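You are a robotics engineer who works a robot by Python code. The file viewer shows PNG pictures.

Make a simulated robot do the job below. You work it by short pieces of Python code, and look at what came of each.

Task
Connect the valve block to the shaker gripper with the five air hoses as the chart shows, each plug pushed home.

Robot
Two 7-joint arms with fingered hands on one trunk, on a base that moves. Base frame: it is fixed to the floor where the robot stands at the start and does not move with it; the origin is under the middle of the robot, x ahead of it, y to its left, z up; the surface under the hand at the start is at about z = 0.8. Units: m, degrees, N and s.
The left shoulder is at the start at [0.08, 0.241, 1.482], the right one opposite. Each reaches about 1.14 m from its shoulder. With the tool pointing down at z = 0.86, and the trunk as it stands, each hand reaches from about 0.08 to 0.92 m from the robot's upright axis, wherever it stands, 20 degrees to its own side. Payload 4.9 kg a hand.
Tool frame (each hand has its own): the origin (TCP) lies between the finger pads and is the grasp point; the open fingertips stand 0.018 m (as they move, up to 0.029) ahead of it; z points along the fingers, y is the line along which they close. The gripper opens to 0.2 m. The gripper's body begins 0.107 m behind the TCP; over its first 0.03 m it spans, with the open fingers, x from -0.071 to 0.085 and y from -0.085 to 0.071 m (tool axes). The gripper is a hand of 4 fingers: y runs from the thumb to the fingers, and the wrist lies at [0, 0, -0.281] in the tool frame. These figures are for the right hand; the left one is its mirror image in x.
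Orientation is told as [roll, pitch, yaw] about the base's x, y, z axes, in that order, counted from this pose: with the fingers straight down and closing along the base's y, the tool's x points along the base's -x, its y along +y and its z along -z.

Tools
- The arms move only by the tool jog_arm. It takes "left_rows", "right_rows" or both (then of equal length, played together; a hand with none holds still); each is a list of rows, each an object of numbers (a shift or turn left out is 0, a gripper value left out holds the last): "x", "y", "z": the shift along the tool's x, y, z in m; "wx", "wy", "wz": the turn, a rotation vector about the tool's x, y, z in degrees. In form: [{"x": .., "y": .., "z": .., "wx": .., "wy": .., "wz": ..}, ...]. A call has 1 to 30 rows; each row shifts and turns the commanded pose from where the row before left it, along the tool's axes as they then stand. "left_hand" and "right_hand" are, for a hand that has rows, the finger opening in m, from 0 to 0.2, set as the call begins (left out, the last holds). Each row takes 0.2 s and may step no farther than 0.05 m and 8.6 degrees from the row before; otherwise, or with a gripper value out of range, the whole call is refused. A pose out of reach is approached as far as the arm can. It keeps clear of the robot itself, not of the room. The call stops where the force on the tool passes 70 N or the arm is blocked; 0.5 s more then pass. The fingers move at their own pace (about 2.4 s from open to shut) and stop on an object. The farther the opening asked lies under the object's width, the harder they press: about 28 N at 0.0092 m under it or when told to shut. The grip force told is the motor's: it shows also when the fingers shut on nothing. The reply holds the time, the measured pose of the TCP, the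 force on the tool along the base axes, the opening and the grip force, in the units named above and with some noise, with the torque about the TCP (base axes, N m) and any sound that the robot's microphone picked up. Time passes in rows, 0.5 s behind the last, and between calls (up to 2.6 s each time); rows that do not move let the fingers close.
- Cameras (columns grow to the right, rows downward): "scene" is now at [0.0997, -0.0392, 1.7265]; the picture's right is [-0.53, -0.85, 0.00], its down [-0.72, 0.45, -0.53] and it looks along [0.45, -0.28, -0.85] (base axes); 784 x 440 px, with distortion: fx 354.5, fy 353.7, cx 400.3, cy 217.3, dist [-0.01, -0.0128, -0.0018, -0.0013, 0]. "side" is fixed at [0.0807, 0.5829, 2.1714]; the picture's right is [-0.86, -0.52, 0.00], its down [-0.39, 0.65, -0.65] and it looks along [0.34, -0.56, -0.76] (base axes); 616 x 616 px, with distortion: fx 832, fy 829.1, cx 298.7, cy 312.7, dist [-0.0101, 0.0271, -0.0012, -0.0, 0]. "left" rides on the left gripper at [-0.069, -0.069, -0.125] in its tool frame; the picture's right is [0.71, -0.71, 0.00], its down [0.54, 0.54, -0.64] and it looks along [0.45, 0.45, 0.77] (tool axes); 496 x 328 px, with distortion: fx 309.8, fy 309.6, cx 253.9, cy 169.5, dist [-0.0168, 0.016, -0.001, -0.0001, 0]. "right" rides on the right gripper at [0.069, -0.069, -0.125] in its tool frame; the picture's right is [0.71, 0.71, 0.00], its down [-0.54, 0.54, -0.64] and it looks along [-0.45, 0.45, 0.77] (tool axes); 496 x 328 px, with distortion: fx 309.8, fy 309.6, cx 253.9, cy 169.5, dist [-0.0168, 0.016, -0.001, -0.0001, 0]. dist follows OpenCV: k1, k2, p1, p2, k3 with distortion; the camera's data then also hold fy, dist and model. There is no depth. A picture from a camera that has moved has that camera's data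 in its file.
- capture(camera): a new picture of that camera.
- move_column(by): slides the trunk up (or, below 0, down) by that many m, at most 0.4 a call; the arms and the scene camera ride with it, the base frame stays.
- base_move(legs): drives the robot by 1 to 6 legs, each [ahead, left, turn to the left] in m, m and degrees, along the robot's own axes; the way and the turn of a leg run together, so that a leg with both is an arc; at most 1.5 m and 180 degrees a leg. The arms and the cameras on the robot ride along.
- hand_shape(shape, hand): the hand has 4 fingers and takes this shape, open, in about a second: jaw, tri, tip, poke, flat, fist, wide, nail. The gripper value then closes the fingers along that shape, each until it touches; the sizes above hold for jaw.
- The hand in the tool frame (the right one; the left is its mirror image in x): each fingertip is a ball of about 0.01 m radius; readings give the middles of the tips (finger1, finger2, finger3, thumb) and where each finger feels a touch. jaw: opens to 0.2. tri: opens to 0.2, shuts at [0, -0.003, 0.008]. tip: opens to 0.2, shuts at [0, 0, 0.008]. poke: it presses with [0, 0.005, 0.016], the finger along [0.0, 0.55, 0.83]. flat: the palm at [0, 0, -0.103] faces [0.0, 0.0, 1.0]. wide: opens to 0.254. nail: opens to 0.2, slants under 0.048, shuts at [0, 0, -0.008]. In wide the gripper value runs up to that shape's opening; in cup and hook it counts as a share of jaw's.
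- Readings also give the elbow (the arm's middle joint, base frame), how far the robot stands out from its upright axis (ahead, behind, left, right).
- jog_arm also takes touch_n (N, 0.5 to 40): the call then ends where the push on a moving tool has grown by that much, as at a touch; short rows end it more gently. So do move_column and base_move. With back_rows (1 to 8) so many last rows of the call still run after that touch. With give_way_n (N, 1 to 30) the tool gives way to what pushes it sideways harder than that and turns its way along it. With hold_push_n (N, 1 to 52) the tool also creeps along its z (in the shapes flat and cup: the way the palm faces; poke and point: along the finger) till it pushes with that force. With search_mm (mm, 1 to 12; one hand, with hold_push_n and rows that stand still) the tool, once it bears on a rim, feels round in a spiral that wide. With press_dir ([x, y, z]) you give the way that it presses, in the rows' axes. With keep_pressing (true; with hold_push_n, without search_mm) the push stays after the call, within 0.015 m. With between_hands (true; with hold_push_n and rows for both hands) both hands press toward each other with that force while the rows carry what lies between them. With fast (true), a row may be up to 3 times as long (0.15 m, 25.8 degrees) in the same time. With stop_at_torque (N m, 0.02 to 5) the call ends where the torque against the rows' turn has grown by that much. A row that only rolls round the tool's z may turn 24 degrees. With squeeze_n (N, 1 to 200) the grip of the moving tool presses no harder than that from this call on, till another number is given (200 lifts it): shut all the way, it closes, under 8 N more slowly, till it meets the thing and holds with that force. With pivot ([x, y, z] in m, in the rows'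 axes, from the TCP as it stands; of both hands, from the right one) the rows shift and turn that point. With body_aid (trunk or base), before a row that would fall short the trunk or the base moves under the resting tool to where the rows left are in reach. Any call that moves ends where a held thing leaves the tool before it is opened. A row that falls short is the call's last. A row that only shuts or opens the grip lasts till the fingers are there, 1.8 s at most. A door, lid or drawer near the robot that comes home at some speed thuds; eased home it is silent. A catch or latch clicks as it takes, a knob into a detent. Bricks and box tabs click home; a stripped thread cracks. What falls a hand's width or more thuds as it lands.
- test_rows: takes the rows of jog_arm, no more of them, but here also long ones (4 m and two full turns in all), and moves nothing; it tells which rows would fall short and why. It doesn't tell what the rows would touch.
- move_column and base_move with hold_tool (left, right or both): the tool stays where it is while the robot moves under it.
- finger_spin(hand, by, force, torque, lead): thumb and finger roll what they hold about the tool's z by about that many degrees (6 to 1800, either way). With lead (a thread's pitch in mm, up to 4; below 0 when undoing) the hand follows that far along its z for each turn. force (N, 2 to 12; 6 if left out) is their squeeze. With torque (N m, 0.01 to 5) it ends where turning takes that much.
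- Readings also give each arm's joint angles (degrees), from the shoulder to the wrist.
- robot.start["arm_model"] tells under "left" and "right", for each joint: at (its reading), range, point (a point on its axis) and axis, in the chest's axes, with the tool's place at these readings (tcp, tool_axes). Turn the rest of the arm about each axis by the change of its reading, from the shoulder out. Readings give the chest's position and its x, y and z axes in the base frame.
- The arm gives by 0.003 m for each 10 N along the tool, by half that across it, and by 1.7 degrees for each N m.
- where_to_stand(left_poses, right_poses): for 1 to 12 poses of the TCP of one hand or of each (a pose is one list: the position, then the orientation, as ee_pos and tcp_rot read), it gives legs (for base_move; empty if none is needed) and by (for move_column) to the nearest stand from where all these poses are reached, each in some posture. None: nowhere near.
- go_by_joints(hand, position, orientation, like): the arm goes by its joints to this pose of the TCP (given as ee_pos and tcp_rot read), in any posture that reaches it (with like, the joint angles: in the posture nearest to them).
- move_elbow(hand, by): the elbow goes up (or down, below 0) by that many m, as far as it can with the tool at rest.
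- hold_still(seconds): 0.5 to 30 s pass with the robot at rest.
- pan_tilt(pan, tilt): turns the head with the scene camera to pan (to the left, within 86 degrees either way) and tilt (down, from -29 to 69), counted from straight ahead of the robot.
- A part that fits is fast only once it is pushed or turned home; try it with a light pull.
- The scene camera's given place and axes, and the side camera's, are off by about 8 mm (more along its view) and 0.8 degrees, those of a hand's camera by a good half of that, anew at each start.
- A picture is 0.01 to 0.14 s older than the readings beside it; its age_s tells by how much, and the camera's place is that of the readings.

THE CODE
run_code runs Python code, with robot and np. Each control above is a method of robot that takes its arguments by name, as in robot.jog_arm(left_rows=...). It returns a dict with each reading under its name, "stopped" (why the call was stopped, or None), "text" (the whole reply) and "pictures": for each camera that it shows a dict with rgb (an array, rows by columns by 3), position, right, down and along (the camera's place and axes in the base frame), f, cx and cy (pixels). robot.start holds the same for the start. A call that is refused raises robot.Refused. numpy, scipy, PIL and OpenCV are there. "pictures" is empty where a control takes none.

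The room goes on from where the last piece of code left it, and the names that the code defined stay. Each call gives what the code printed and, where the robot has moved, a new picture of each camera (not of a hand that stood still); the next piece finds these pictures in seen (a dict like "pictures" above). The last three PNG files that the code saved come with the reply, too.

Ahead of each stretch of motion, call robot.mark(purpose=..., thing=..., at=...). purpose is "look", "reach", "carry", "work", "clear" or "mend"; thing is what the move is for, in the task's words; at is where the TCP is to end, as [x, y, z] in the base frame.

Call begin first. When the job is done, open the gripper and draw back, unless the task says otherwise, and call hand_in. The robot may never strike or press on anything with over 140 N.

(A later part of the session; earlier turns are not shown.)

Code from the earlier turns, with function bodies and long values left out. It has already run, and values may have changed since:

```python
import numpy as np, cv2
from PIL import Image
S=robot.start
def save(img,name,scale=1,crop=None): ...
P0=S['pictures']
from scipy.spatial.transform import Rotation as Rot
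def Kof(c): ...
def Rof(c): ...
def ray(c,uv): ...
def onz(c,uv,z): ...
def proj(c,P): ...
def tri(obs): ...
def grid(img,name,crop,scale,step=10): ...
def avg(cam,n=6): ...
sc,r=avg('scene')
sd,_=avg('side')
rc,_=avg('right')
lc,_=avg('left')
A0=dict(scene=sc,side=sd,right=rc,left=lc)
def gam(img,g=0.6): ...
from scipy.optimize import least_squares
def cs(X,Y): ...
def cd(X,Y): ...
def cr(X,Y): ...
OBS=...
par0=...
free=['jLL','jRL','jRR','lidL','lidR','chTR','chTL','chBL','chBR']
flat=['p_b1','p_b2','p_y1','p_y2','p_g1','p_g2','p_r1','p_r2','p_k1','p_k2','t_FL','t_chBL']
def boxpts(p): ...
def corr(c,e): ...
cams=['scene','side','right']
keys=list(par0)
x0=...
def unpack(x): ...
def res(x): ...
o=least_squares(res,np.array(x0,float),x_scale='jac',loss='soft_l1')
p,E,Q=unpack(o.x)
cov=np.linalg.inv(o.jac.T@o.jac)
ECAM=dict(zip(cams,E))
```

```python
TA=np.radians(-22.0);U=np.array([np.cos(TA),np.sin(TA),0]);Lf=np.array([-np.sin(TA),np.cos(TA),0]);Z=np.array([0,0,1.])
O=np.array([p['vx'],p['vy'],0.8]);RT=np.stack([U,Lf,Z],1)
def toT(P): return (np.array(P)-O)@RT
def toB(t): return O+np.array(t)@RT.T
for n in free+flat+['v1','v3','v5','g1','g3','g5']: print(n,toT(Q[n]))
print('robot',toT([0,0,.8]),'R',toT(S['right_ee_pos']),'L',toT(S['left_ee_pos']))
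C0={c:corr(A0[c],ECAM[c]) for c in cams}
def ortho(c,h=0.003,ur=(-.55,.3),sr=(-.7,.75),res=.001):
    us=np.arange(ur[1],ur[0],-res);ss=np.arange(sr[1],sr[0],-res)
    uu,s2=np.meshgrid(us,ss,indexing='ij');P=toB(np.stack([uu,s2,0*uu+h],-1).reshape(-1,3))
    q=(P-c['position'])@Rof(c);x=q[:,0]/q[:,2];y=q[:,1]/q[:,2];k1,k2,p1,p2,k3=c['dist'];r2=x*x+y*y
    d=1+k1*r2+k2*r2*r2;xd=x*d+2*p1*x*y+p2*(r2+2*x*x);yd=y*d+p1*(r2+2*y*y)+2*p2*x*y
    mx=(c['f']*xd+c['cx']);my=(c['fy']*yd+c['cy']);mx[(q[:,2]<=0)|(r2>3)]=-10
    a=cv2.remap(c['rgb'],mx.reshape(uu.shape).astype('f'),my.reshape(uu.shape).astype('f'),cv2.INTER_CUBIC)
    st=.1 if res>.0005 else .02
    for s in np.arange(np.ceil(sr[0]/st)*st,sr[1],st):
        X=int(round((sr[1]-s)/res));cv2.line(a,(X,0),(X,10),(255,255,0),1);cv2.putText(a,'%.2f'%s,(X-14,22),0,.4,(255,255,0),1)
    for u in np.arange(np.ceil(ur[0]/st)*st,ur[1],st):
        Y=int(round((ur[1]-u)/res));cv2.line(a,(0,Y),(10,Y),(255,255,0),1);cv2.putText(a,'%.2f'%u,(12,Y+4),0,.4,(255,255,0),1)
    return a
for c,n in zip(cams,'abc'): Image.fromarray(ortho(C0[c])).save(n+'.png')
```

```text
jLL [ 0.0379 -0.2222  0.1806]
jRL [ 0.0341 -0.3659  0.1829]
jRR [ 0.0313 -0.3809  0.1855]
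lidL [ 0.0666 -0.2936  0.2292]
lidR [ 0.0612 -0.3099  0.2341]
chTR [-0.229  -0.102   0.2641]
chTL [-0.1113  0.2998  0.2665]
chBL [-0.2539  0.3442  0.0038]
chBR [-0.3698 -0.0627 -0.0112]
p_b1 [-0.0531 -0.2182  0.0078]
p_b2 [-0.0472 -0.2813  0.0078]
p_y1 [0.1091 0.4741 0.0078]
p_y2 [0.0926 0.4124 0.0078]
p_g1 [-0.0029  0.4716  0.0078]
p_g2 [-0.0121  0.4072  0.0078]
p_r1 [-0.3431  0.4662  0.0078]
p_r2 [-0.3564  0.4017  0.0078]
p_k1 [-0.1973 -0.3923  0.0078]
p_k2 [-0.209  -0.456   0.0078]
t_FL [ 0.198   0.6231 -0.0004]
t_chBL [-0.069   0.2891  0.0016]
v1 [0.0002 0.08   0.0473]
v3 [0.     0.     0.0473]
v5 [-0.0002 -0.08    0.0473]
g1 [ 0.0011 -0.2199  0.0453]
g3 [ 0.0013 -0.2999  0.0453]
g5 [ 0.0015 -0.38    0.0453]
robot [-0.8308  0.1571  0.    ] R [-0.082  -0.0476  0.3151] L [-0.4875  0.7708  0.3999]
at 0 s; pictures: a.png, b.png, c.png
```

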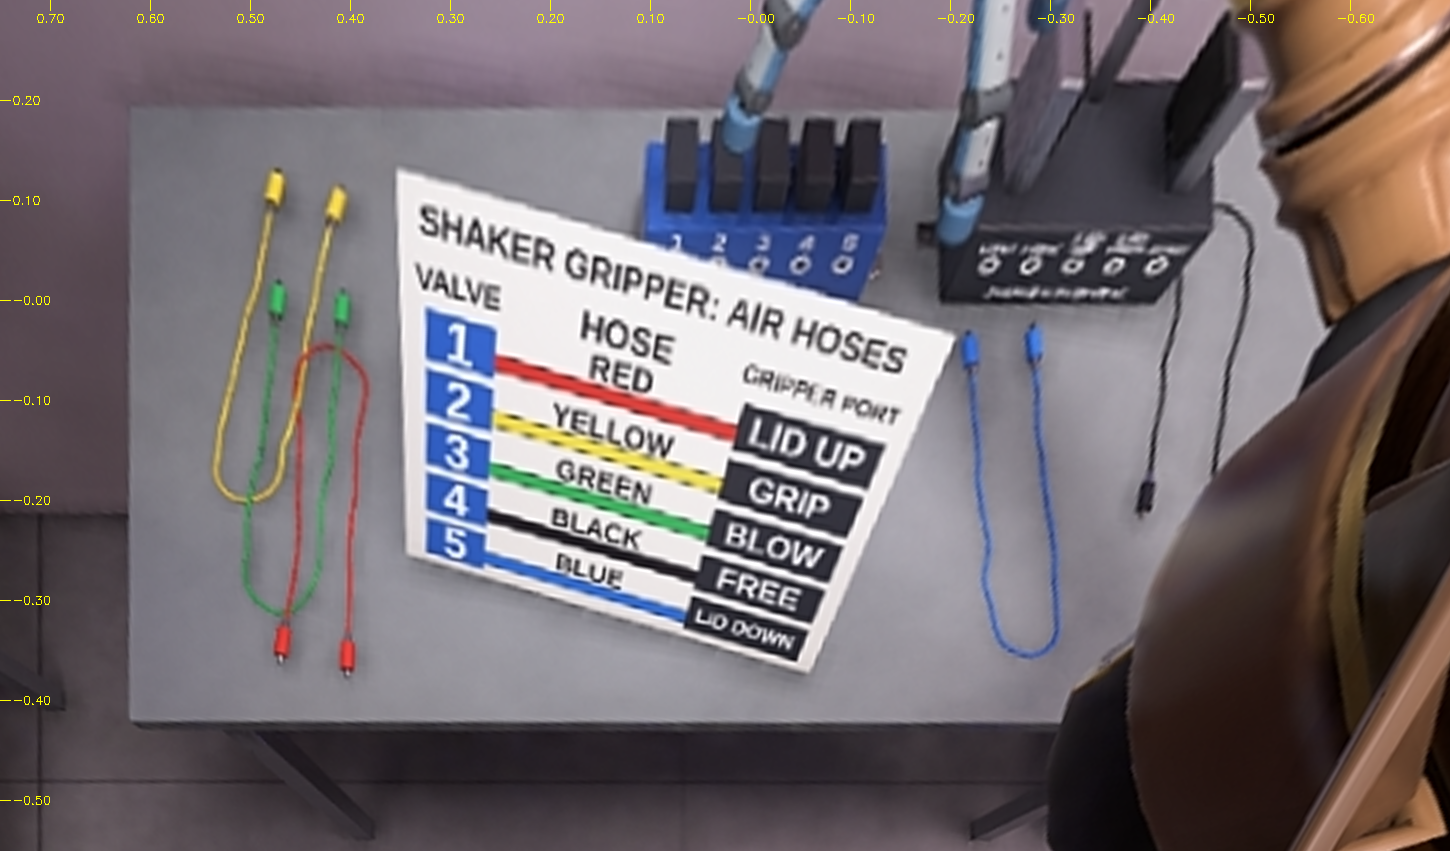

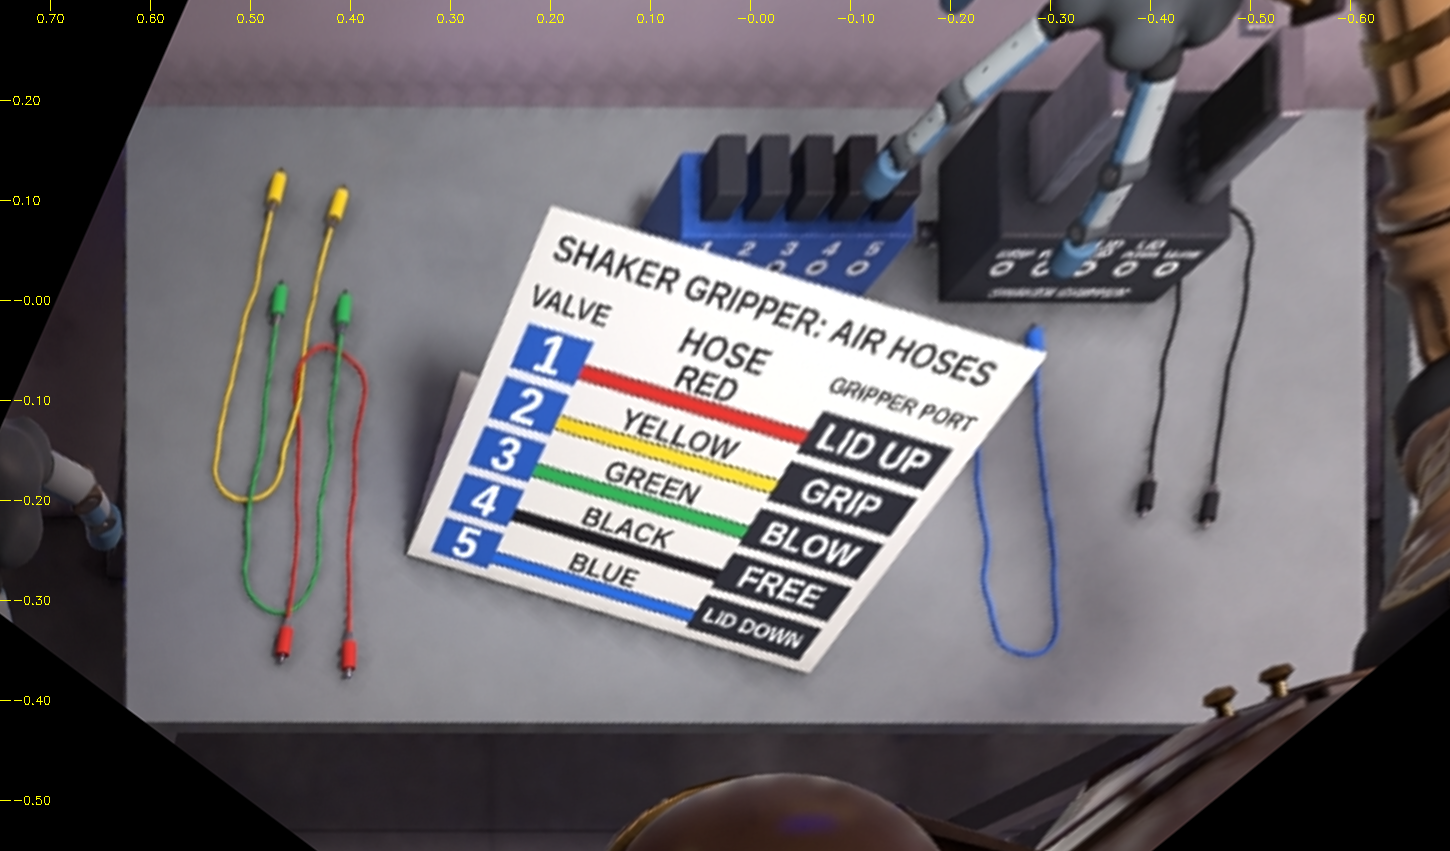

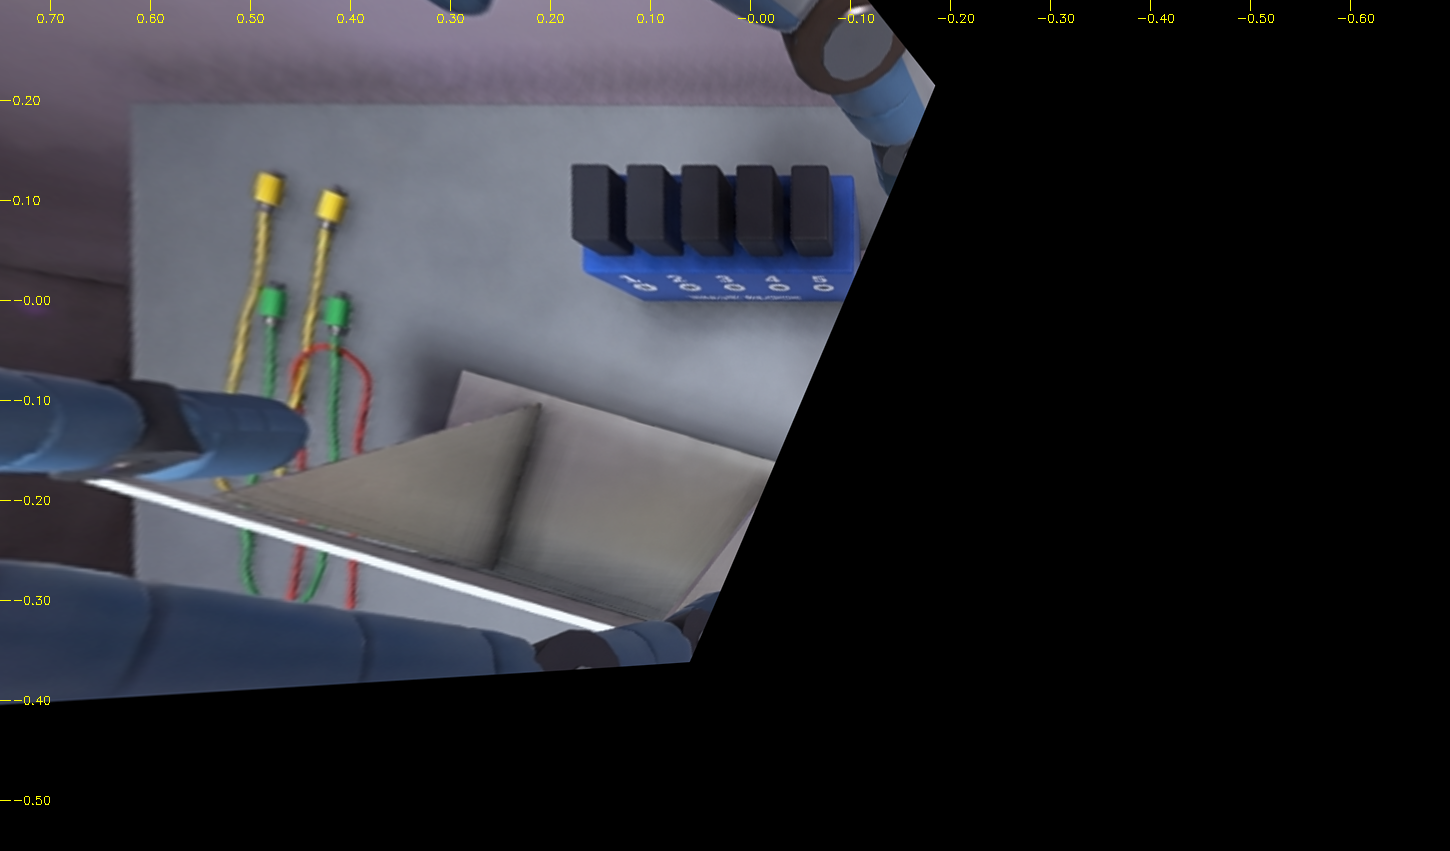

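```python
from scipy.interpolate import PchipInterpolator, CubicSpline
R0=np.diag([-1.,1,-1])
def Rrpy(r): return Rot.from_euler('xyz',r,degrees=True).as_matrix()@R0
def rpy(R): return Rot.from_matrix(R@R0.T).as_euler('xyz',degrees=True)
FW={'right':np.array([-1,1,0])/2**.5,'left':np.array([1,1,0])/2**.5}
ZT=np.array([0,0,1.])
def Gt(h): # columns: forward, left, up of the grip frame in tool axes
    f=FW[h];u=-ZT;return np.stack([f,np.cross(u,f),u],1)
def Rg(h,az,tilt=0,roll=0): # az: heading of the grip's forward in the table frame; tilt>0: nose up (fingers point ahead)
    return RT@Rot.from_euler('ZYX',[az,-tilt,roll],degrees=True).as_matrix()@Gt(h).T
def azof(h,R):
    e=Rot.from_matrix(RT.T@R@Gt(h)).as_euler('ZYX',degrees=True);return np.array([e[0],-e[1],e[2]])
last=S;LOG=[]
def pose(h,r=None):
    r=r or last;return np.array(r[h+'_ee_pos']),Rrpy(r[h+'_tcp_rot'])
def st(h,r=None):
    P,R=pose(h,r);return np.r_[toT(P),azof(h,R)]
def mkrows(h,poses,start):
    P,R=start;rows=[]
    for P2,R2 in poses:
        d=R.T@(P2-P);w=np.degrees(Rot.from_matrix(R.T@R2).as_rotvec())
        rows.append(dict(zip(['x','y','z','wx','wy','wz'],map(float,np.r_[d,w]))));P,R=P2,R2
    return rows
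def plan(h,wps,s0,v=.04,w=8.,nmin=2,ease=True):
    # wps: [u,s,h,az,tilt,roll]; a smooth path through them
    W=np.array([s0]+[list(x)+[0]*(6-len(x)) for x in wps],float)
    seg=np.maximum(np.linalg.norm(np.diff(W[:,:3],axis=0),axis=1)/v,np.linalg.norm(np.diff(W[:,3:],axis=0),axis=1)/w)+1e-6
    t=np.r_[0,np.cumsum(seg)];f=PchipInterpolator(t,W) if len(W)>2 else (lambda x:W[0]+np.outer(x/t[-1],W[1]-W[0]))
    tt=np.linspace(0,t[-1],600);X=f(tt)
    c=np.r_[0,np.cumsum(np.maximum(np.linalg.norm(np.diff(X[:,:3],axis=0),axis=1)/v,np.linalg.norm(np.diff(X[:,3:],axis=0),axis=1)/w)+1e-12)]
    n=max(nmin,int(np.ceil(c[-1])))
    while True:
        k=np.arange(1,n+1);sp=np.minimum(1,np.minimum(k/2.5,(n+1-k)/3.5)) if ease else np.ones(n)
        if sp.sum()>=c[-1] : break
        n+=1
    return f(np.interp(np.cumsum(sp)/sp.sum()*c[-1],c,tt))
def toposes(h,X): return [(toB(x[:3]),Rg(h,*x[3:])) for x in X]
def show(h,r=None):
    r=r or last
    print(h,'T',st(h,r).round(4),'F(T)',(np.array(r[h+'_force'])@RT).round(1),'M',(np.array(r[h+'_moment'])@RT).round(2),'open',r[h+'_opening'],'grip',r[h+'_gripper_force'])
    print('  j',r[h+'_joint angles'],'elbow',toT(r[h+'_elbow']).round(3),'stopped',r['stopped'],'t',r['time_s'])
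    print('  tips(grip frame, mm)',(np.array(r[h+'_fingertips'])@Gt(h)*1000).round(1).tolist())
    for k in r:
        if k not in S and not k.startswith('left' if h=='right' else 'right'): print('  ',k,r[k])
def cur(h,az=None):
    s=st(h)
    if az is not None: s[3]+=360*np.round((az-s[3])/360)
    return s
def go(h,wps,purpose,thing,hand=None,az0=None,v=.04,w=8.,nmin=2,ease=True,test=False,pad=0,**kw):
    global last
    s0=cur(h,az0);X=plan(h,wps,s0,v,w,nmin,ease);rows=mkrows(h,toposes(h,X),pose(h))+[{'x':0.}]*pad
    if test:
        print(len(rows),'rows');return robot.test_rows(**{h+'_rows':rows[:30]})['text']
    robot.mark(purpose=purpose,thing=thing,at=[float(a) for a in toB(X[-1][:3])])
    for i in range(0,len(rows),30):
        a={h+'_rows':rows[i:i+30]};a.update(kw)
        if hand is not None and i==0: a[h+'_hand']=hand
        last=robot.jog_arm(**a);LOG.append(last)
        if last['stopped']: break
    show(h);return last
show('right');show('left')
print('wall',toT(onz(C0['scene'],(100,272),0.)),toT(onz(C0['scene'],(200,263),0.)))
print('gusset',toT(onz(C0['right'],cr(1180,761),.803)))
print(go('right',[[-.085,-.17,.24,20],[-.095,-.218,.11,0]],'','',test=True))
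```

```text
right T [-0.082  -0.0476  0.3151 67.     -0.0707  0.0707] F(T) [ 1.2 -0.4 -0.3] M [ 0.02 -0.03  0.03] open 0.1998 grip 0.1
  j [69.9, 55.4, -69.6, 105.8, 58.6, -115.4, -67.8] elbow [-0.384 -0.289  0.44 ] stopped None t 0.0
  tips(grip frame, mm) [[-77.4, 77.5, -8.3], [76.7, 76.6, -7.6], [76.7, -76.7, -7.9], [-78.4, -77.6, -7.9]]
left T [ -0.4875   0.7708   0.3999 156.9     -0.       0.    ] F(T) [1.4 0.2 0.2] M [-0.03  0.01 -0.01] open 0.1999 grip 0.1
  j [79.6, 86.1, -87.4, 119.7, 87.8, -94.1, 130.0] elbow [-0.897  0.855  0.652] stopped None t 0.0
  tips(grip frame, mm) [[-77.1, -77.9, -7.6], [77.6, -77.4, -7.5], [77.7, 77.6, -8.5], [-77.3, 77.7, -8.1]]
wall [ 0.2567  1.6225 -0.8   ] [ 0.2213  1.0945 -0.8   ]
gusset [-0.104   0.2108  0.003 ]
12 rows
every row is in reach
right fingertips at the last pose, as now bent (base frame): [[0.498, -0.522, 0.903], [0.641, -0.58, 0.903], [0.583, -0.723, 0.903], [0.439, -0.665, 0.903]]
at 0 s; pictures: scene, side
```

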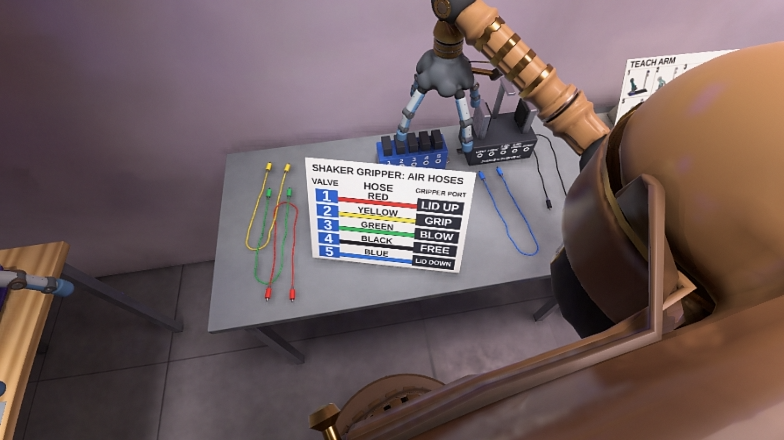

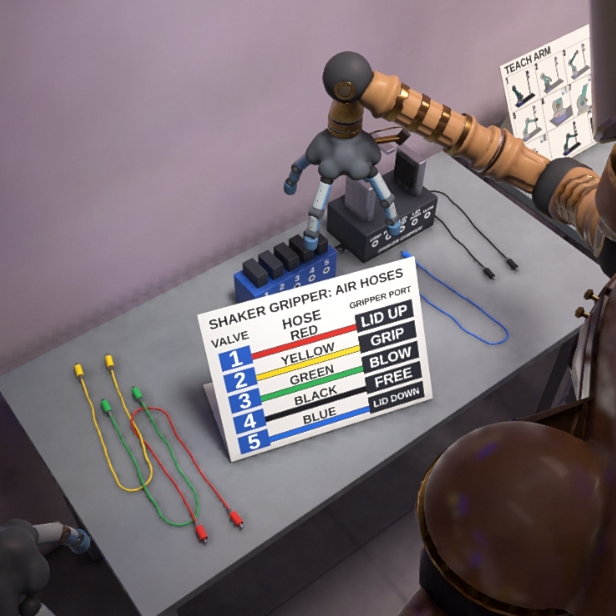

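```python
r=go('right',[[-.082,-.17,.23,25],[-.085,-.218,.085,0]],'reach','blue hose plug',hand=.05,v=.035,w=7)
```

```text
right T [-0.0863 -0.2169  0.0846  0.1999  0.2828  0.1414] F(T) [-0.7  0.2 -1.1] M [0.01 0.   0.  ] open 0.0494 grip 0.1
  j [88.1, 49.5, -87.6, 87.2, 49.4, -89.5, -24.9] elbow [-0.492 -0.331  0.395] stopped None t 3.7
  tips(grip frame, mm) [[-23.8, 23.5, -7.8], [23.8, 23.0, -7.8], [23.7, -23.4, -7.6], [-25.1, -25.1, -8.1]]
   right joints allow a turn about the tool's z of [220.0, -160.0]
at 4 s; pictures: scene, right, side
```

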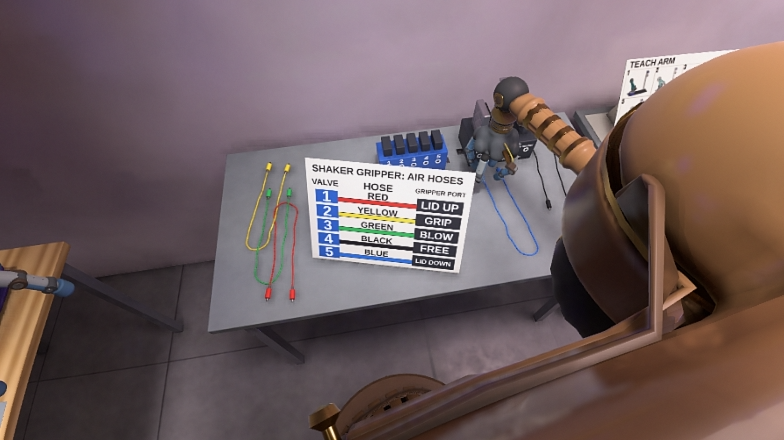

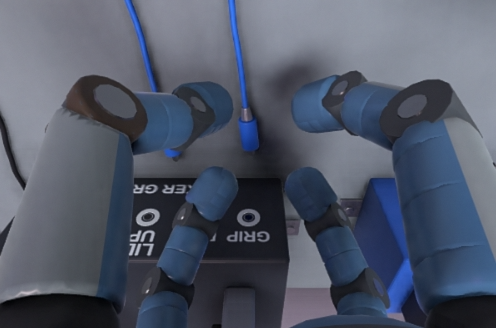

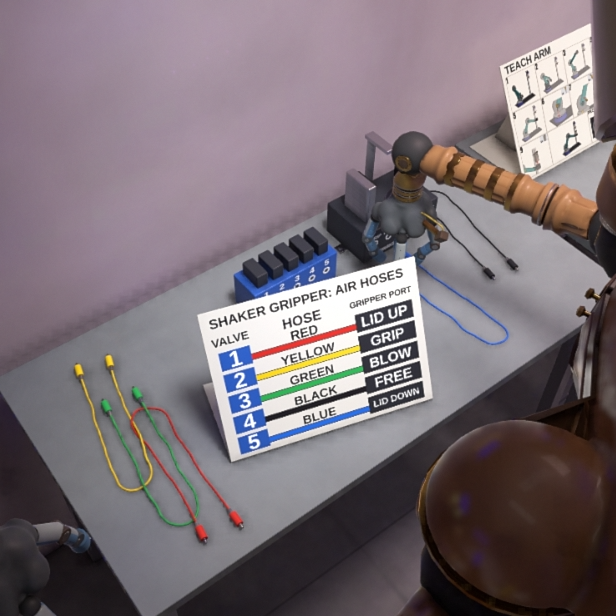

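```python
H1,r=avg('right');s1,_=avg('side');c1,_=avg('scene');R1=r
grid(gam(H1['rgb'],.7),'a.png',(110,50,400,328),4.5)
grid(gam(s1['rgb']),'b.png',(340,160,460,280),10)
grid(gam(c1['rgb']),'c.png',(450,100,540,200),10)
print(r.keys())
```

```text
dict_keys(['stopped', 'text', 'taken', 'pictures'])
at 4 s; pictures: a.png, b.png, c.png
```

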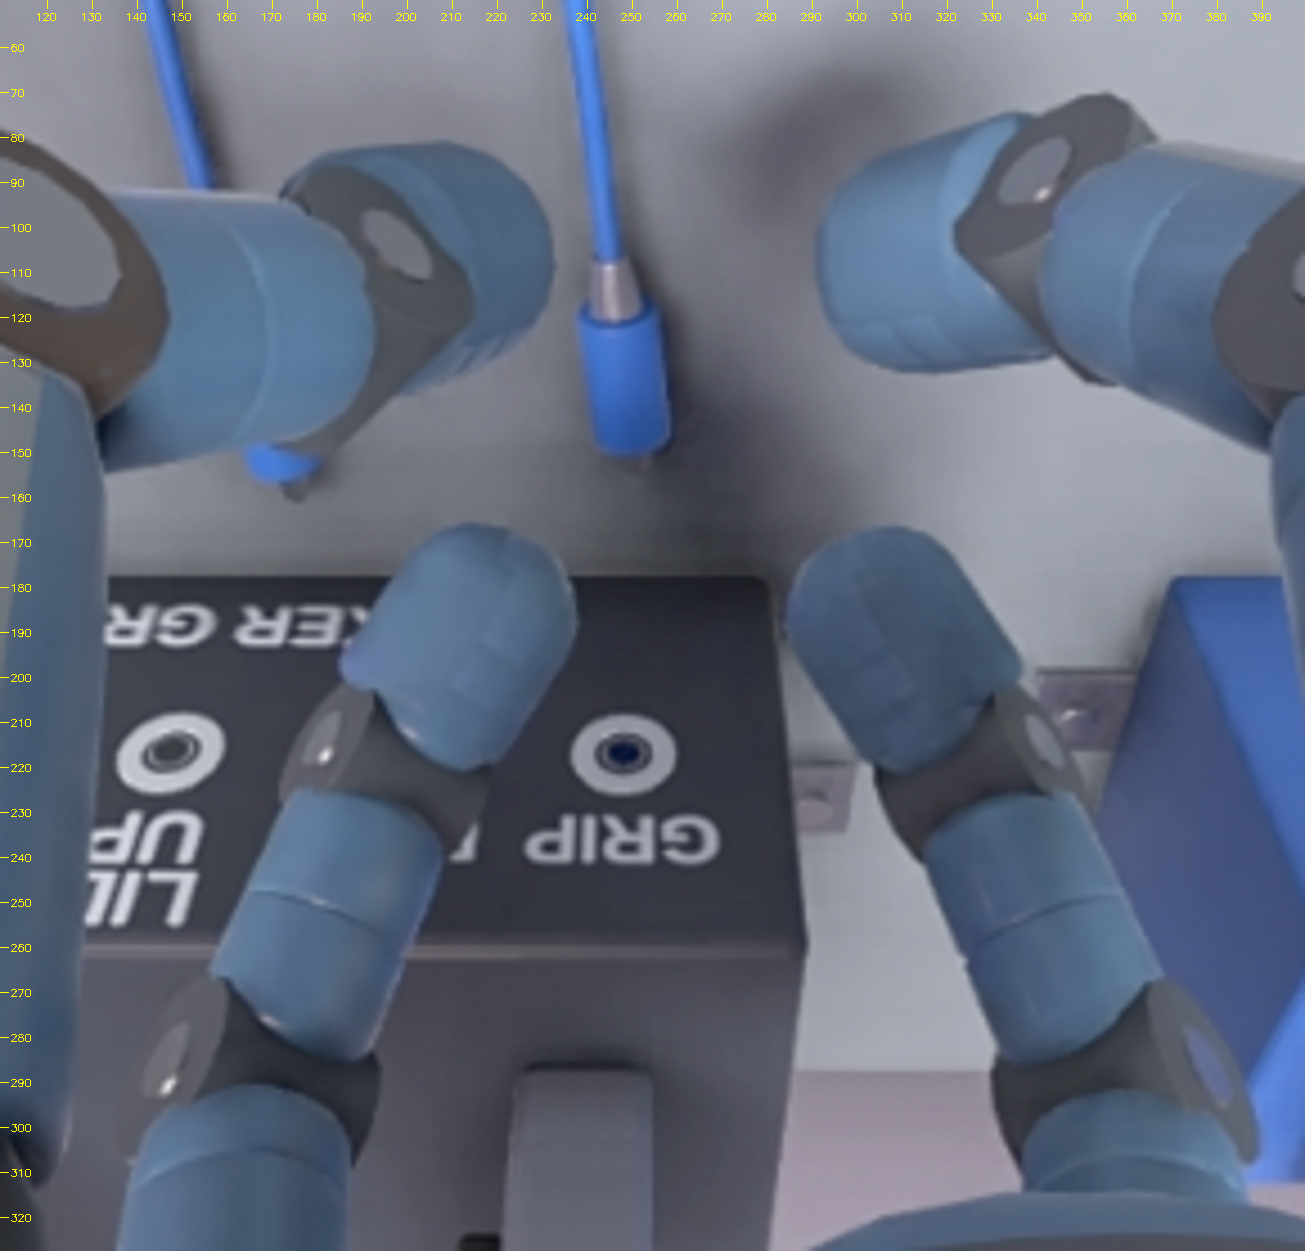

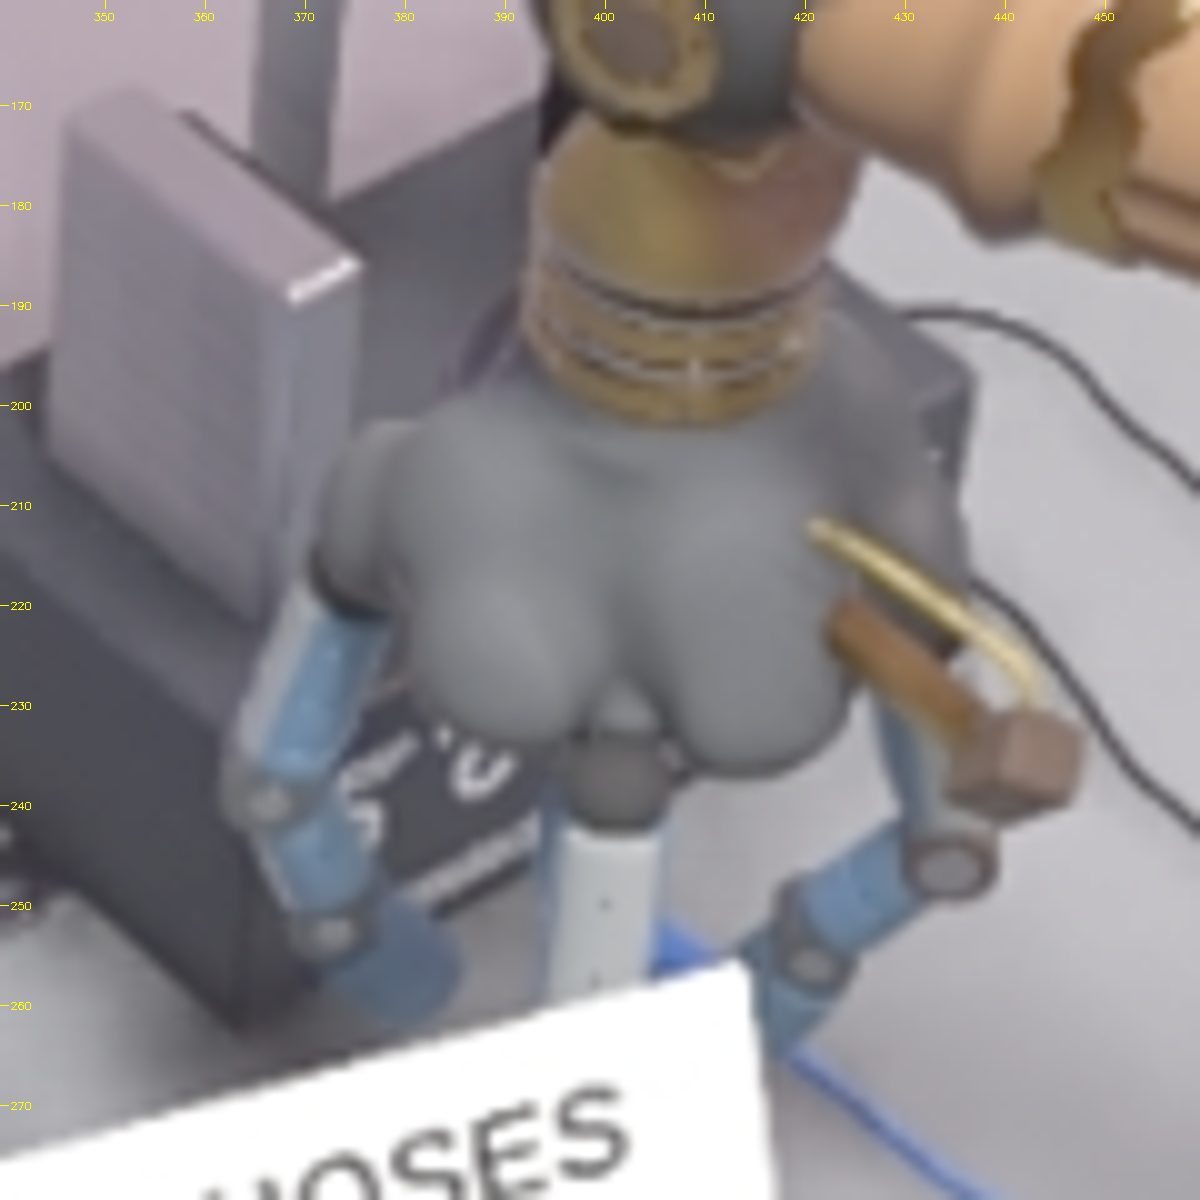

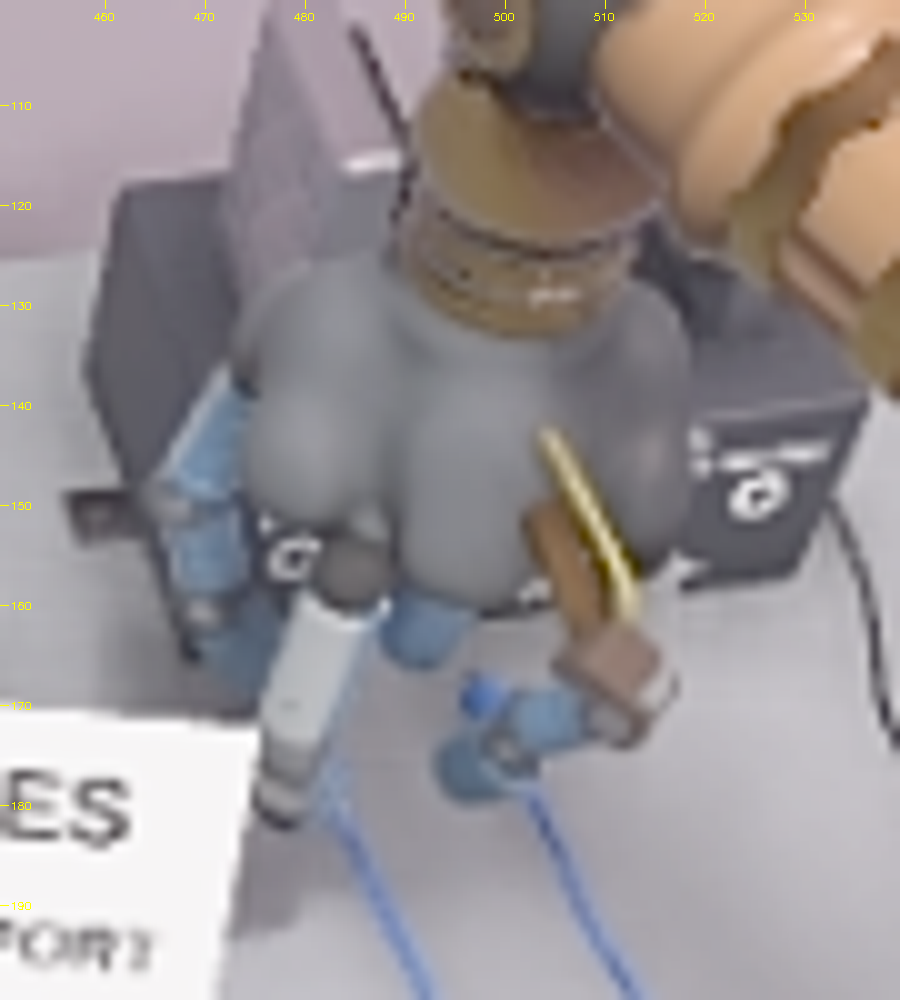

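```python
def ch(X,Y): return (X/4.5+110-.5,Y/4.5+50-.5)
def toolcam(h,e=None):
    sg=1 if h=='right' else -1
    c=dict(A0[h]);P,R=pose(h,S)
    al=np.array([-sg*.4545,.4545,.766]);al/=np.linalg.norm(al);ri=np.array([1,sg,0])/2**.5
    c['position']=np.array([sg*.069,-.069,-.125]);c['along']=al;c['right']=ri;c['down']=np.cross(al,ri)
    return corr(c,e) if e is not None else c
P,R=pose('right');print('cam in tool',R.T@(H1['position']-P),R.T@H1['along'],R.T@H1['right'])
TC=toolcam('right',ECAM['right'])
def onplane(c,uv,p0,n):
    o,d=ray(c,uv);return o+d*np.dot(np.array(p0)-o,n)/np.dot(d,n)
print('tips proj',(proj(TC,last['right_fingertips'])+.5-[110,50])*4.5)
for n,uv in (('tip',(478,620)),('dip',(385,770)),('pip',(265,1085))): print(n,onplane(TC,ch(*uv),[0,0,0],[0,1,0]))
for n,uv in (('tip',(885,622)),('dip',(978,768)),('pip',(1125,1085))): print(n,onplane(TC,ch(*uv),[0,0,0],[1,0,0]))
for n,uv in (('dip',(395,245)),('pip',(40,235))): print(n,onplane(TC,ch(*uv),[0.012,0,0],[1,0,0]))
C=corr(H1,ECAM['right'])
for n,uv,z in (('rearL',(580,320),.808),('rearR',(660,315),.808),('frontL',(594,440),.808),('frontR',(671,432),.808),('reartop',(620,321),.816),('fronttop',(632,456),.816),('collar end',(609,259),.8115),('stem end',(638,477),.811),('hose',(585,0),.803),('hoseL',(595,255),.808),('hoseR',(622,255),.808),('boxbottom',(765,578),.8),('vboxbottom',(1172,578),.8),('boxb2',(150,577),.8)):
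    print(n,toT(onz(C,ch(*uv),z)))
for n,uv in (('g1',(624,754)),('g1L',(571,754)),('g1R',(677,754)),('holeL',(607,754)),('holeR',(641,754)),('rimL',(597,754)),('rimR',(652,754)),('g3',(171,752)),('top',(805,945))):
    print(n,toT(onplane(C,ch(*uv),O+U*.001,U)))
```

```text
cam in tool [ 0.0699 -0.0693 -0.1261] [-0.4541  0.4535  0.767 ] [0.7066 0.7075 0.0002]
tips proj [[888.8856 269.7702]
 [846.0355 596.5867]
 [487.6724 595.9102]
 [436.158  257.0579]]
tip [-0.0344  0.      0.0037]
dip [-0.0498  0.     -0.0119]
pip [-0.0617  0.     -0.0491]
tip [0.     0.0404 0.008 ]
dip [ 0.      0.0564 -0.0073]
pip [ 0.      0.074  -0.0438]
dip [ 0.012  -0.0455 -0.0182]
pip [ 0.012  -0.0683 -0.0468]
rearL [-0.0622 -0.231   0.008 ]
rearR [-0.0632 -0.2176  0.008 ]
frontL [-0.0372 -0.2294  0.008 ]
frontR [-0.039  -0.2155  0.008 ]
reartop [-0.0669 -0.2241  0.016 ]
fronttop [-0.0396 -0.2224  0.016 ]
collar end [-0.0756 -0.2258  0.0115]
stem end [-0.0311 -0.2215  0.011 ]
hose [-0.1137 -0.2288  0.003 ]
hoseL [-0.0744 -0.2282  0.008 ]
hoseR [-0.0744 -0.2238  0.008 ]
boxbottom [ 0.0033 -0.1961  0.    ]
vboxbottom [ 0.003  -0.1135  0.    ]
boxb2 [ 0.0036 -0.3214  0.    ]
g1 [ 0.001  -0.2237  0.0489]
g1L [ 0.001  -0.233   0.0489]
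g1R [ 0.001  -0.2144  0.0488]
holeL [ 0.001  -0.2266  0.0489]
holeR [ 0.001  -0.2207  0.0489]
rimL [ 0.001  -0.2284  0.0489]
rimR [ 0.001  -0.2187  0.0488]
g3 [ 0.001  -0.3034  0.0489]
top [ 0.001  -0.1949  0.0874]
at 4 s; pictures: none, as the robot has not moved
```

```python
OBS['H1']=dict(g1=ch(624,754),g3=ch(171,752),gBFL=ch(769,577),gTFL=ch(807,950),vBFR=ch(1170,577),p_b1=ch(626,377))
VIEWS={'scene':(A0['scene'],0),'side':(A0['side'],1),'right':(A0['right'],2),'H1':(H1,2)}
WT={'scene':.4,'side':.4,'right':.4,'H1':.4}
SYM=[(ch(323,742),ch(1043,745),.176),(ch(168,1063),ch(1208,1076),.152),(ch(577,620),ch(787,620),.18),(ch(478,523),ch(890,527),.18)]
def res2(x):
    p,E,Q=unpack(x);r=[]
    for v,(c,i) in VIEWS.items():
        C=corr(c,E[i]);ns=list(OBS[v]);r+=list(((proj(C,[Q[n] for n in ns])-np.array([OBS[v][n] for n in ns]))/WT[v]).ravel())
    for i,e in enumerate(E):
        k=.6 if i==2 else 1
        r+=list(e[:3]/(k*np.array([.005,.005,.008])))+list(e[3:]/(k*np.radians(.5)))
    T=toolcam('right',E[2]);G=Gt('right')
    for a,b,d in SYM:
        pa=ray(T,a);pb=ray(T,b);pa=(pa[0]+pa[1]*d/np.dot(pa[1],T['along']))@G;pb=(pb[0]+pb[1]*d/np.dot(pb[1],T['along']))@G
        r.append(((pa[1]+pb[1])/2+.0001)/.0004)
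    r.append((p['pr']-.007)/.0003);r.append((p['zt']-.8)/.01)
    return np.array(r)
o=least_squares(res2,o.x,x_scale='jac',loss='soft_l1')
p,E,Q=unpack(o.x);print(o.cost,len(o.fun));print({k:round(float(v),4) for k,v in p.items()})
print(E[:,:3],np.degrees(E[:,3:]));print(o.fun[-40:].round(1))
for n in ['p_b1','p_b2','v1','v3','v5','g1','g3','g5']: print(n,toT(Q[n]))
ECAM=dict(zip(cams,E))
TC=toolcam('right',ECAM['right'])
print('tips proj',(proj(TC,last['right_fingertips'])+.5-[110,50])*4.5)
for n,uv in (('tip',(478,620)),('dip',(385,770)),('pip',(265,1085))): print(n,onplane(TC,ch(*uv),[0,0,0],[0,1,0]))
for n,uv in (('tip',(885,622)),('dip',(978,768)),('pip',(1125,1085))): print(n,onplane(TC,ch(*uv),[0,0,0],[1,0,0]))
grid(gam(H1['rgb'],.8),'a.png',(225,95,275,165),16,5)
grid(gam(H1['rgb'],.6),'b.png',(130,200,270,235),9,5)
grid(gam(A0['side']['rgb'],.8),'c.png',(185,500,250,550),18,5)
```

```text
34.37568549179295 226
{'zt': 0.7993, 'pr': 0.007, 'vx': 0.7066, 'vy': -0.4616, 'va': -22.2059, 'vh': 0.0465, 'vH': 0.0861, 'vW': 0.1085, 'vD': 0.0773, 'vp': 0.0401, 'cH': 0.12, 'cw': 0.0128, 'cf': 0.0133, 'cb': 0.0657, 'gx': 0.5933, 'gy': -0.7387, 'ga': -22.1549, 'gh': 0.0469, 'gH': 0.0868, 'gW': 0.1089, 'gD': 0.136, 'gp': 0.0401}
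[[-0.0012  0.0006 -0.0082]
 [ 0.0007 -0.0006 -0.0005]
 [-0.0035 -0.0058 -0.0044]] [[-0.7338 -0.2846  0.2182]
 [ 0.0012  0.1837 -0.0895]
 [-0.1757 -0.2244  0.167 ]]
[-0.3  0.3  0.   0.   0.  -0.3  0.7  0.6 -0.1 -0.  -0.9 -0.4  0.7  0.5
  0.   0.  -0.2  0.1 -1.  -1.5 -0.6  0.4  0.1 -0.1 -0.1  0.   0.4 -0.2
 -1.2 -1.9 -0.9 -0.6 -0.7  0.6  0.  -0.  -0.   0.7 -0.  -0.1]
p_b1 [-0.0569 -0.2248  0.0063]
p_b2 [-0.0509 -0.2882  0.0063]
v1 [-0.0025  0.0741  0.0458]
v3 [-0.0028 -0.0061  0.0458]
v5 [-0.003  -0.0863  0.0458]
g1 [-0.0038 -0.2254  0.0462]
g3 [-0.004  -0.3055  0.0462]
g5 [-0.0042 -0.3857  0.0462]
tips proj [[900.0604 326.3161]
 [856.2867 637.0362]
 [505.0963 638.2864]
 [458.1    315.8298]]
tip [-0.0398  0.      0.0158]
dip [-0.0568  0.     -0.0009]
pip [-0.0703  0.     -0.041 ]
tip [0.     0.0398 0.0152]
dip [ 0.      0.0564 -0.0011]
pip [ 0.      0.0742 -0.0397]
at 4 s; pictures: a.png, b.png, c.png
```

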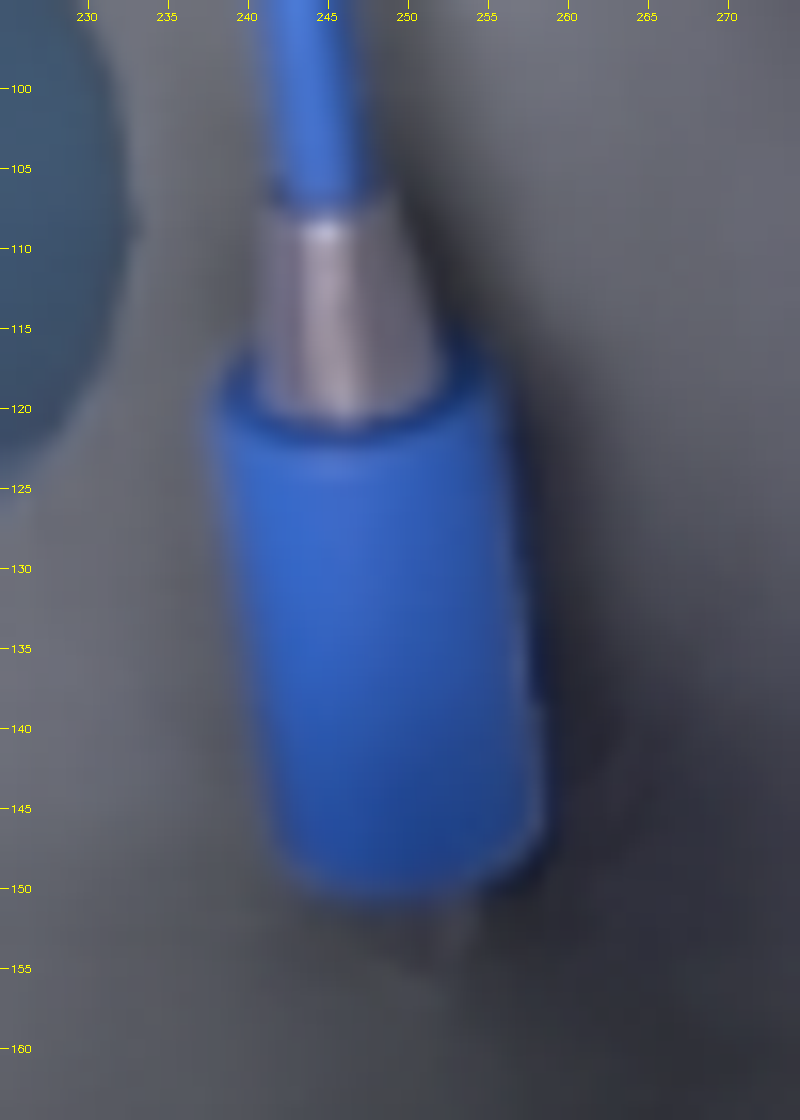

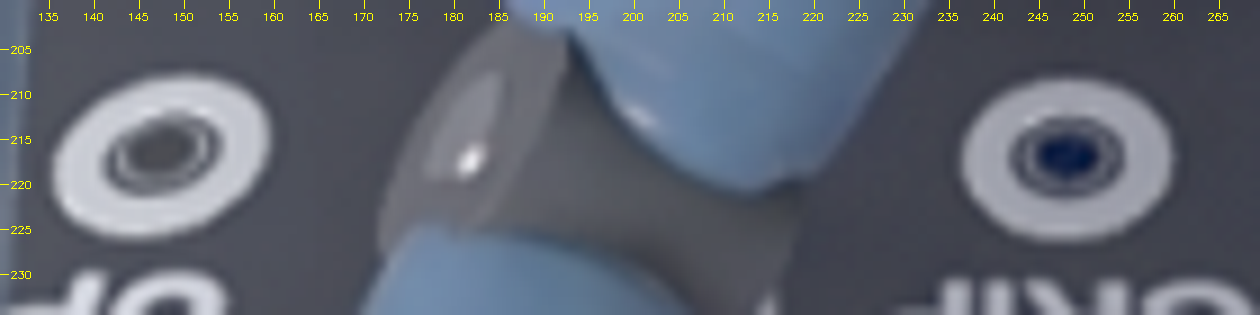

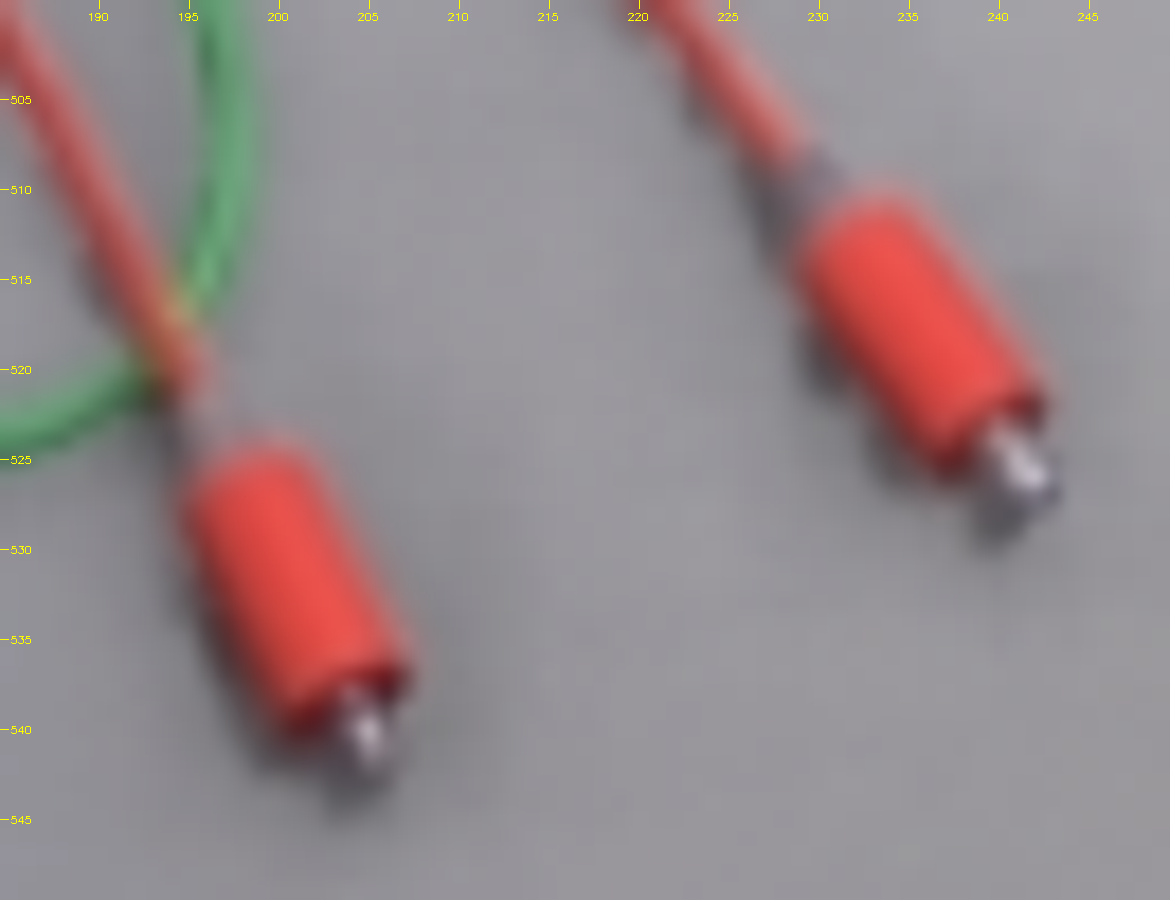

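```python
tips1=np.array(last['right_fingertips'])
TAN=[(3,ch(554,262)),(0,ch(817,250)),(2,ch(577,620)),(1,ch(787,620)),(2,ch(478,523)),(1,ch(890,527)),(2,ch(550,549)),(1,ch(815,552))]
def res3(x):
    r=list(res2(x));p,E,Q=unpack(x);T=toolcam('right',E[2])
    for i,uv in TAN:
        o_,d=ray(T,uv);r.append((np.linalg.norm(np.cross(tips1[i]-o_,d))-.0098)/.0007)
    uv=proj(T,tips1);r+=[(uv[3,1]-ch(0,258)[1])/1.2,(uv[0,1]-ch(0,265)[1])/1.2]
    return np.array(r)
o=least_squares(res3,o.x,x_scale='jac',loss='soft_l1',f_scale=2)
p,E,Q=unpack(o.x);print(o.cost,len(o.fun));print({k:round(float(v),4) for k,v in p.items()})
print(E[:,:3],np.degrees(E[:,3:]));print(o.fun[-46:].round(1))
for n in ['p_b1','p_b2','v1','v3','v5','g1','g3','g5']: print(n,toT(Q[n]))
ECAM=dict(zip(cams,E))
TC=toolcam('right',ECAM['right'])
print('tips proj',(proj(TC,last['right_fingertips'])+.5-[110,50])*4.5)
for n,uv in (('tip',(478,620)),('dip',(385,770)),('pip',(265,1085))): print(n,onplane(TC,ch(*uv),[0,0,0],[0,1,0]))
for n,uv in (('tip',(885,622)),('dip',(978,768)),('pip',(1125,1085))): print(n,onplane(TC,ch(*uv),[0,0,0],[1,0,0]))
C=corr(H1,ECAM['right']);zt=p['zt']
for n,uv,z in (('rearL',(238,119.5),.007),('rearR',(255.7,118),.007),('frontL',(242,147),.007),('frontR',(258.6,145.5),.007),('reartop',(246,122),.014),('fronttop',(249.5,151),.014),('collarL',(240.7,107),.007),('collarR',(249,106.5),.007),('colL2',(240.8,119),.007),('colR2',(252.5,118),.007),('stem end',(251.5,156),.009),('hoseL',(241,100),.007),('hoseR',(246.7,100),.007)):
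    print(n,toT(onz(C,uv,zt+z)))
```

```text
57.375301637675506 236
{'zt': 0.8061, 'pr': 0.007, 'vx': 0.7075, 'vy': -0.4612, 'va': -21.9447, 'vh': 0.0471, 'vH': 0.0869, 'vW': 0.1086, 'vD': 0.077, 'vp': 0.04, 'cH': 0.1208, 'cw': 0.0128, 'cf': 0.0131, 'cb': 0.0655, 'gx': 0.5953, 'gy': -0.7396, 'ga': -21.9153, 'gh': 0.047, 'gH': 0.0871, 'gW': 0.109, 'gD': 0.1359, 'gp': 0.0401}
[[-0.0034 -0.0011 -0.0129]
 [ 0.0012 -0.0012 -0.0036]
 [-0.0037  0.0006 -0.0093]] [[-0.6025 -0.1874  0.0708]
 [ 0.1436  0.1457 -0.2211]
 [-0.0178 -0.1894  0.0136]]
[ 0.1 -0.3  1.3  0.6 -0.1  0.2 -1.2 -0.6  1.9  0.2  0.1  0.1 -0.7 -0.2
 -1.6 -1.2 -0.4  0.1  0.2 -0.2 -0.5  0.3  0.3 -0.4 -1.2  0.2 -1.9 -0.1
 -0.6  0.  -0.1  0.1 -0.2  0.5 -0.1  0.6  0.3 -0.6  0.2 -0.3  0.6  0.4
 -2.6 -3.7  2.1  2.9]
p_b1 [-0.0551 -0.225   0.0131]
p_b2 [-0.0488 -0.2883  0.0131]
v1 [-0.0021  0.0746  0.0532]
v3 [-0.0021 -0.0055  0.0532]
v5 [-0.002  -0.0855  0.0532]
g1 [-0.002  -0.2253  0.0532]
g3 [-0.0018 -0.3056  0.0532]
g5 [-0.0017 -0.3859  0.0532]
tips proj [[893.7989 280.6025]
 [851.4954 591.1749]
 [509.3475 591.4569]
 [465.8564 269.1054]]
tip [-0.0394  0.      0.0064]
dip [-0.0561  0.     -0.0102]
pip [-0.0692  0.     -0.0499]
tip [0.     0.0392 0.0058]
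dip [ 0.      0.0555 -0.0102]
pip [ 0.      0.0733 -0.0483]
rearL [-0.0677 -0.2329  0.0131]
rearR [-0.069  -0.2194  0.0131]
frontL [-0.0418 -0.2305  0.0131]
frontR [-0.0434 -0.217   0.0131]
reartop [-0.0698 -0.2267  0.0201]
fronttop [-0.043  -0.2243  0.0201]
collarL [-0.0783 -0.2306  0.0131]
collarR [-0.0787 -0.2244  0.0131]
colL2 [-0.0681 -0.2308  0.0131]
colR2 [-0.069  -0.2219  0.0131]
stem end [-0.0341 -0.2228  0.0151]
hoseL [-0.084  -0.2302  0.0131]
hoseR [-0.084  -0.2261  0.0131]
at 4 s; pictures: none, as the robot has not moved
```

```python
r=go('right',[[-.0877,-.228,.036,5.3,3]],'reach','blue hose plug',hand=.04,v=.02)
H2,_=avg('right')
grid(gam(H2['rgb'],.8),'a.png',(170,70,350,300),5.5)
C=corr(H2,ECAM['right']);print(proj(C,toB([[-.0683,-.2262,.0131],[-.0426,-.2238,.0131]])),proj(C,[Q['g1'],Q['g2'],Q['g3']]))
```

```text
right T [-0.0878 -0.227   0.0372  5.3383  2.8281 -0.1424] F(T) [ 0.2  0.1 -0.8] M [-0.04  0.02  0.01] open 0.0402 grip 0.0
  j [89.9, 47.3, -90.3, 83.6, 46.8, -82.5, -32.6] elbow [-0.505 -0.325  0.379] stopped None t 5.2
  tips(grip frame, mm) [[-20.7, 20.3, -7.6], [21.5, 21.5, -8.4], [20.3, -20.0, -7.7], [-20.7, -21.6, -7.8]]
   right joints allow a turn about the tool's z of [230.0, -150.0]
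[[260.3111 159.0485]
 [259.8892 186.8252]] [[252.2552 268.2952]
 [194.3177 265.392 ]
 [135.2328 262.3373]]
at 5 s; pictures: scene, right, side, a.png
```

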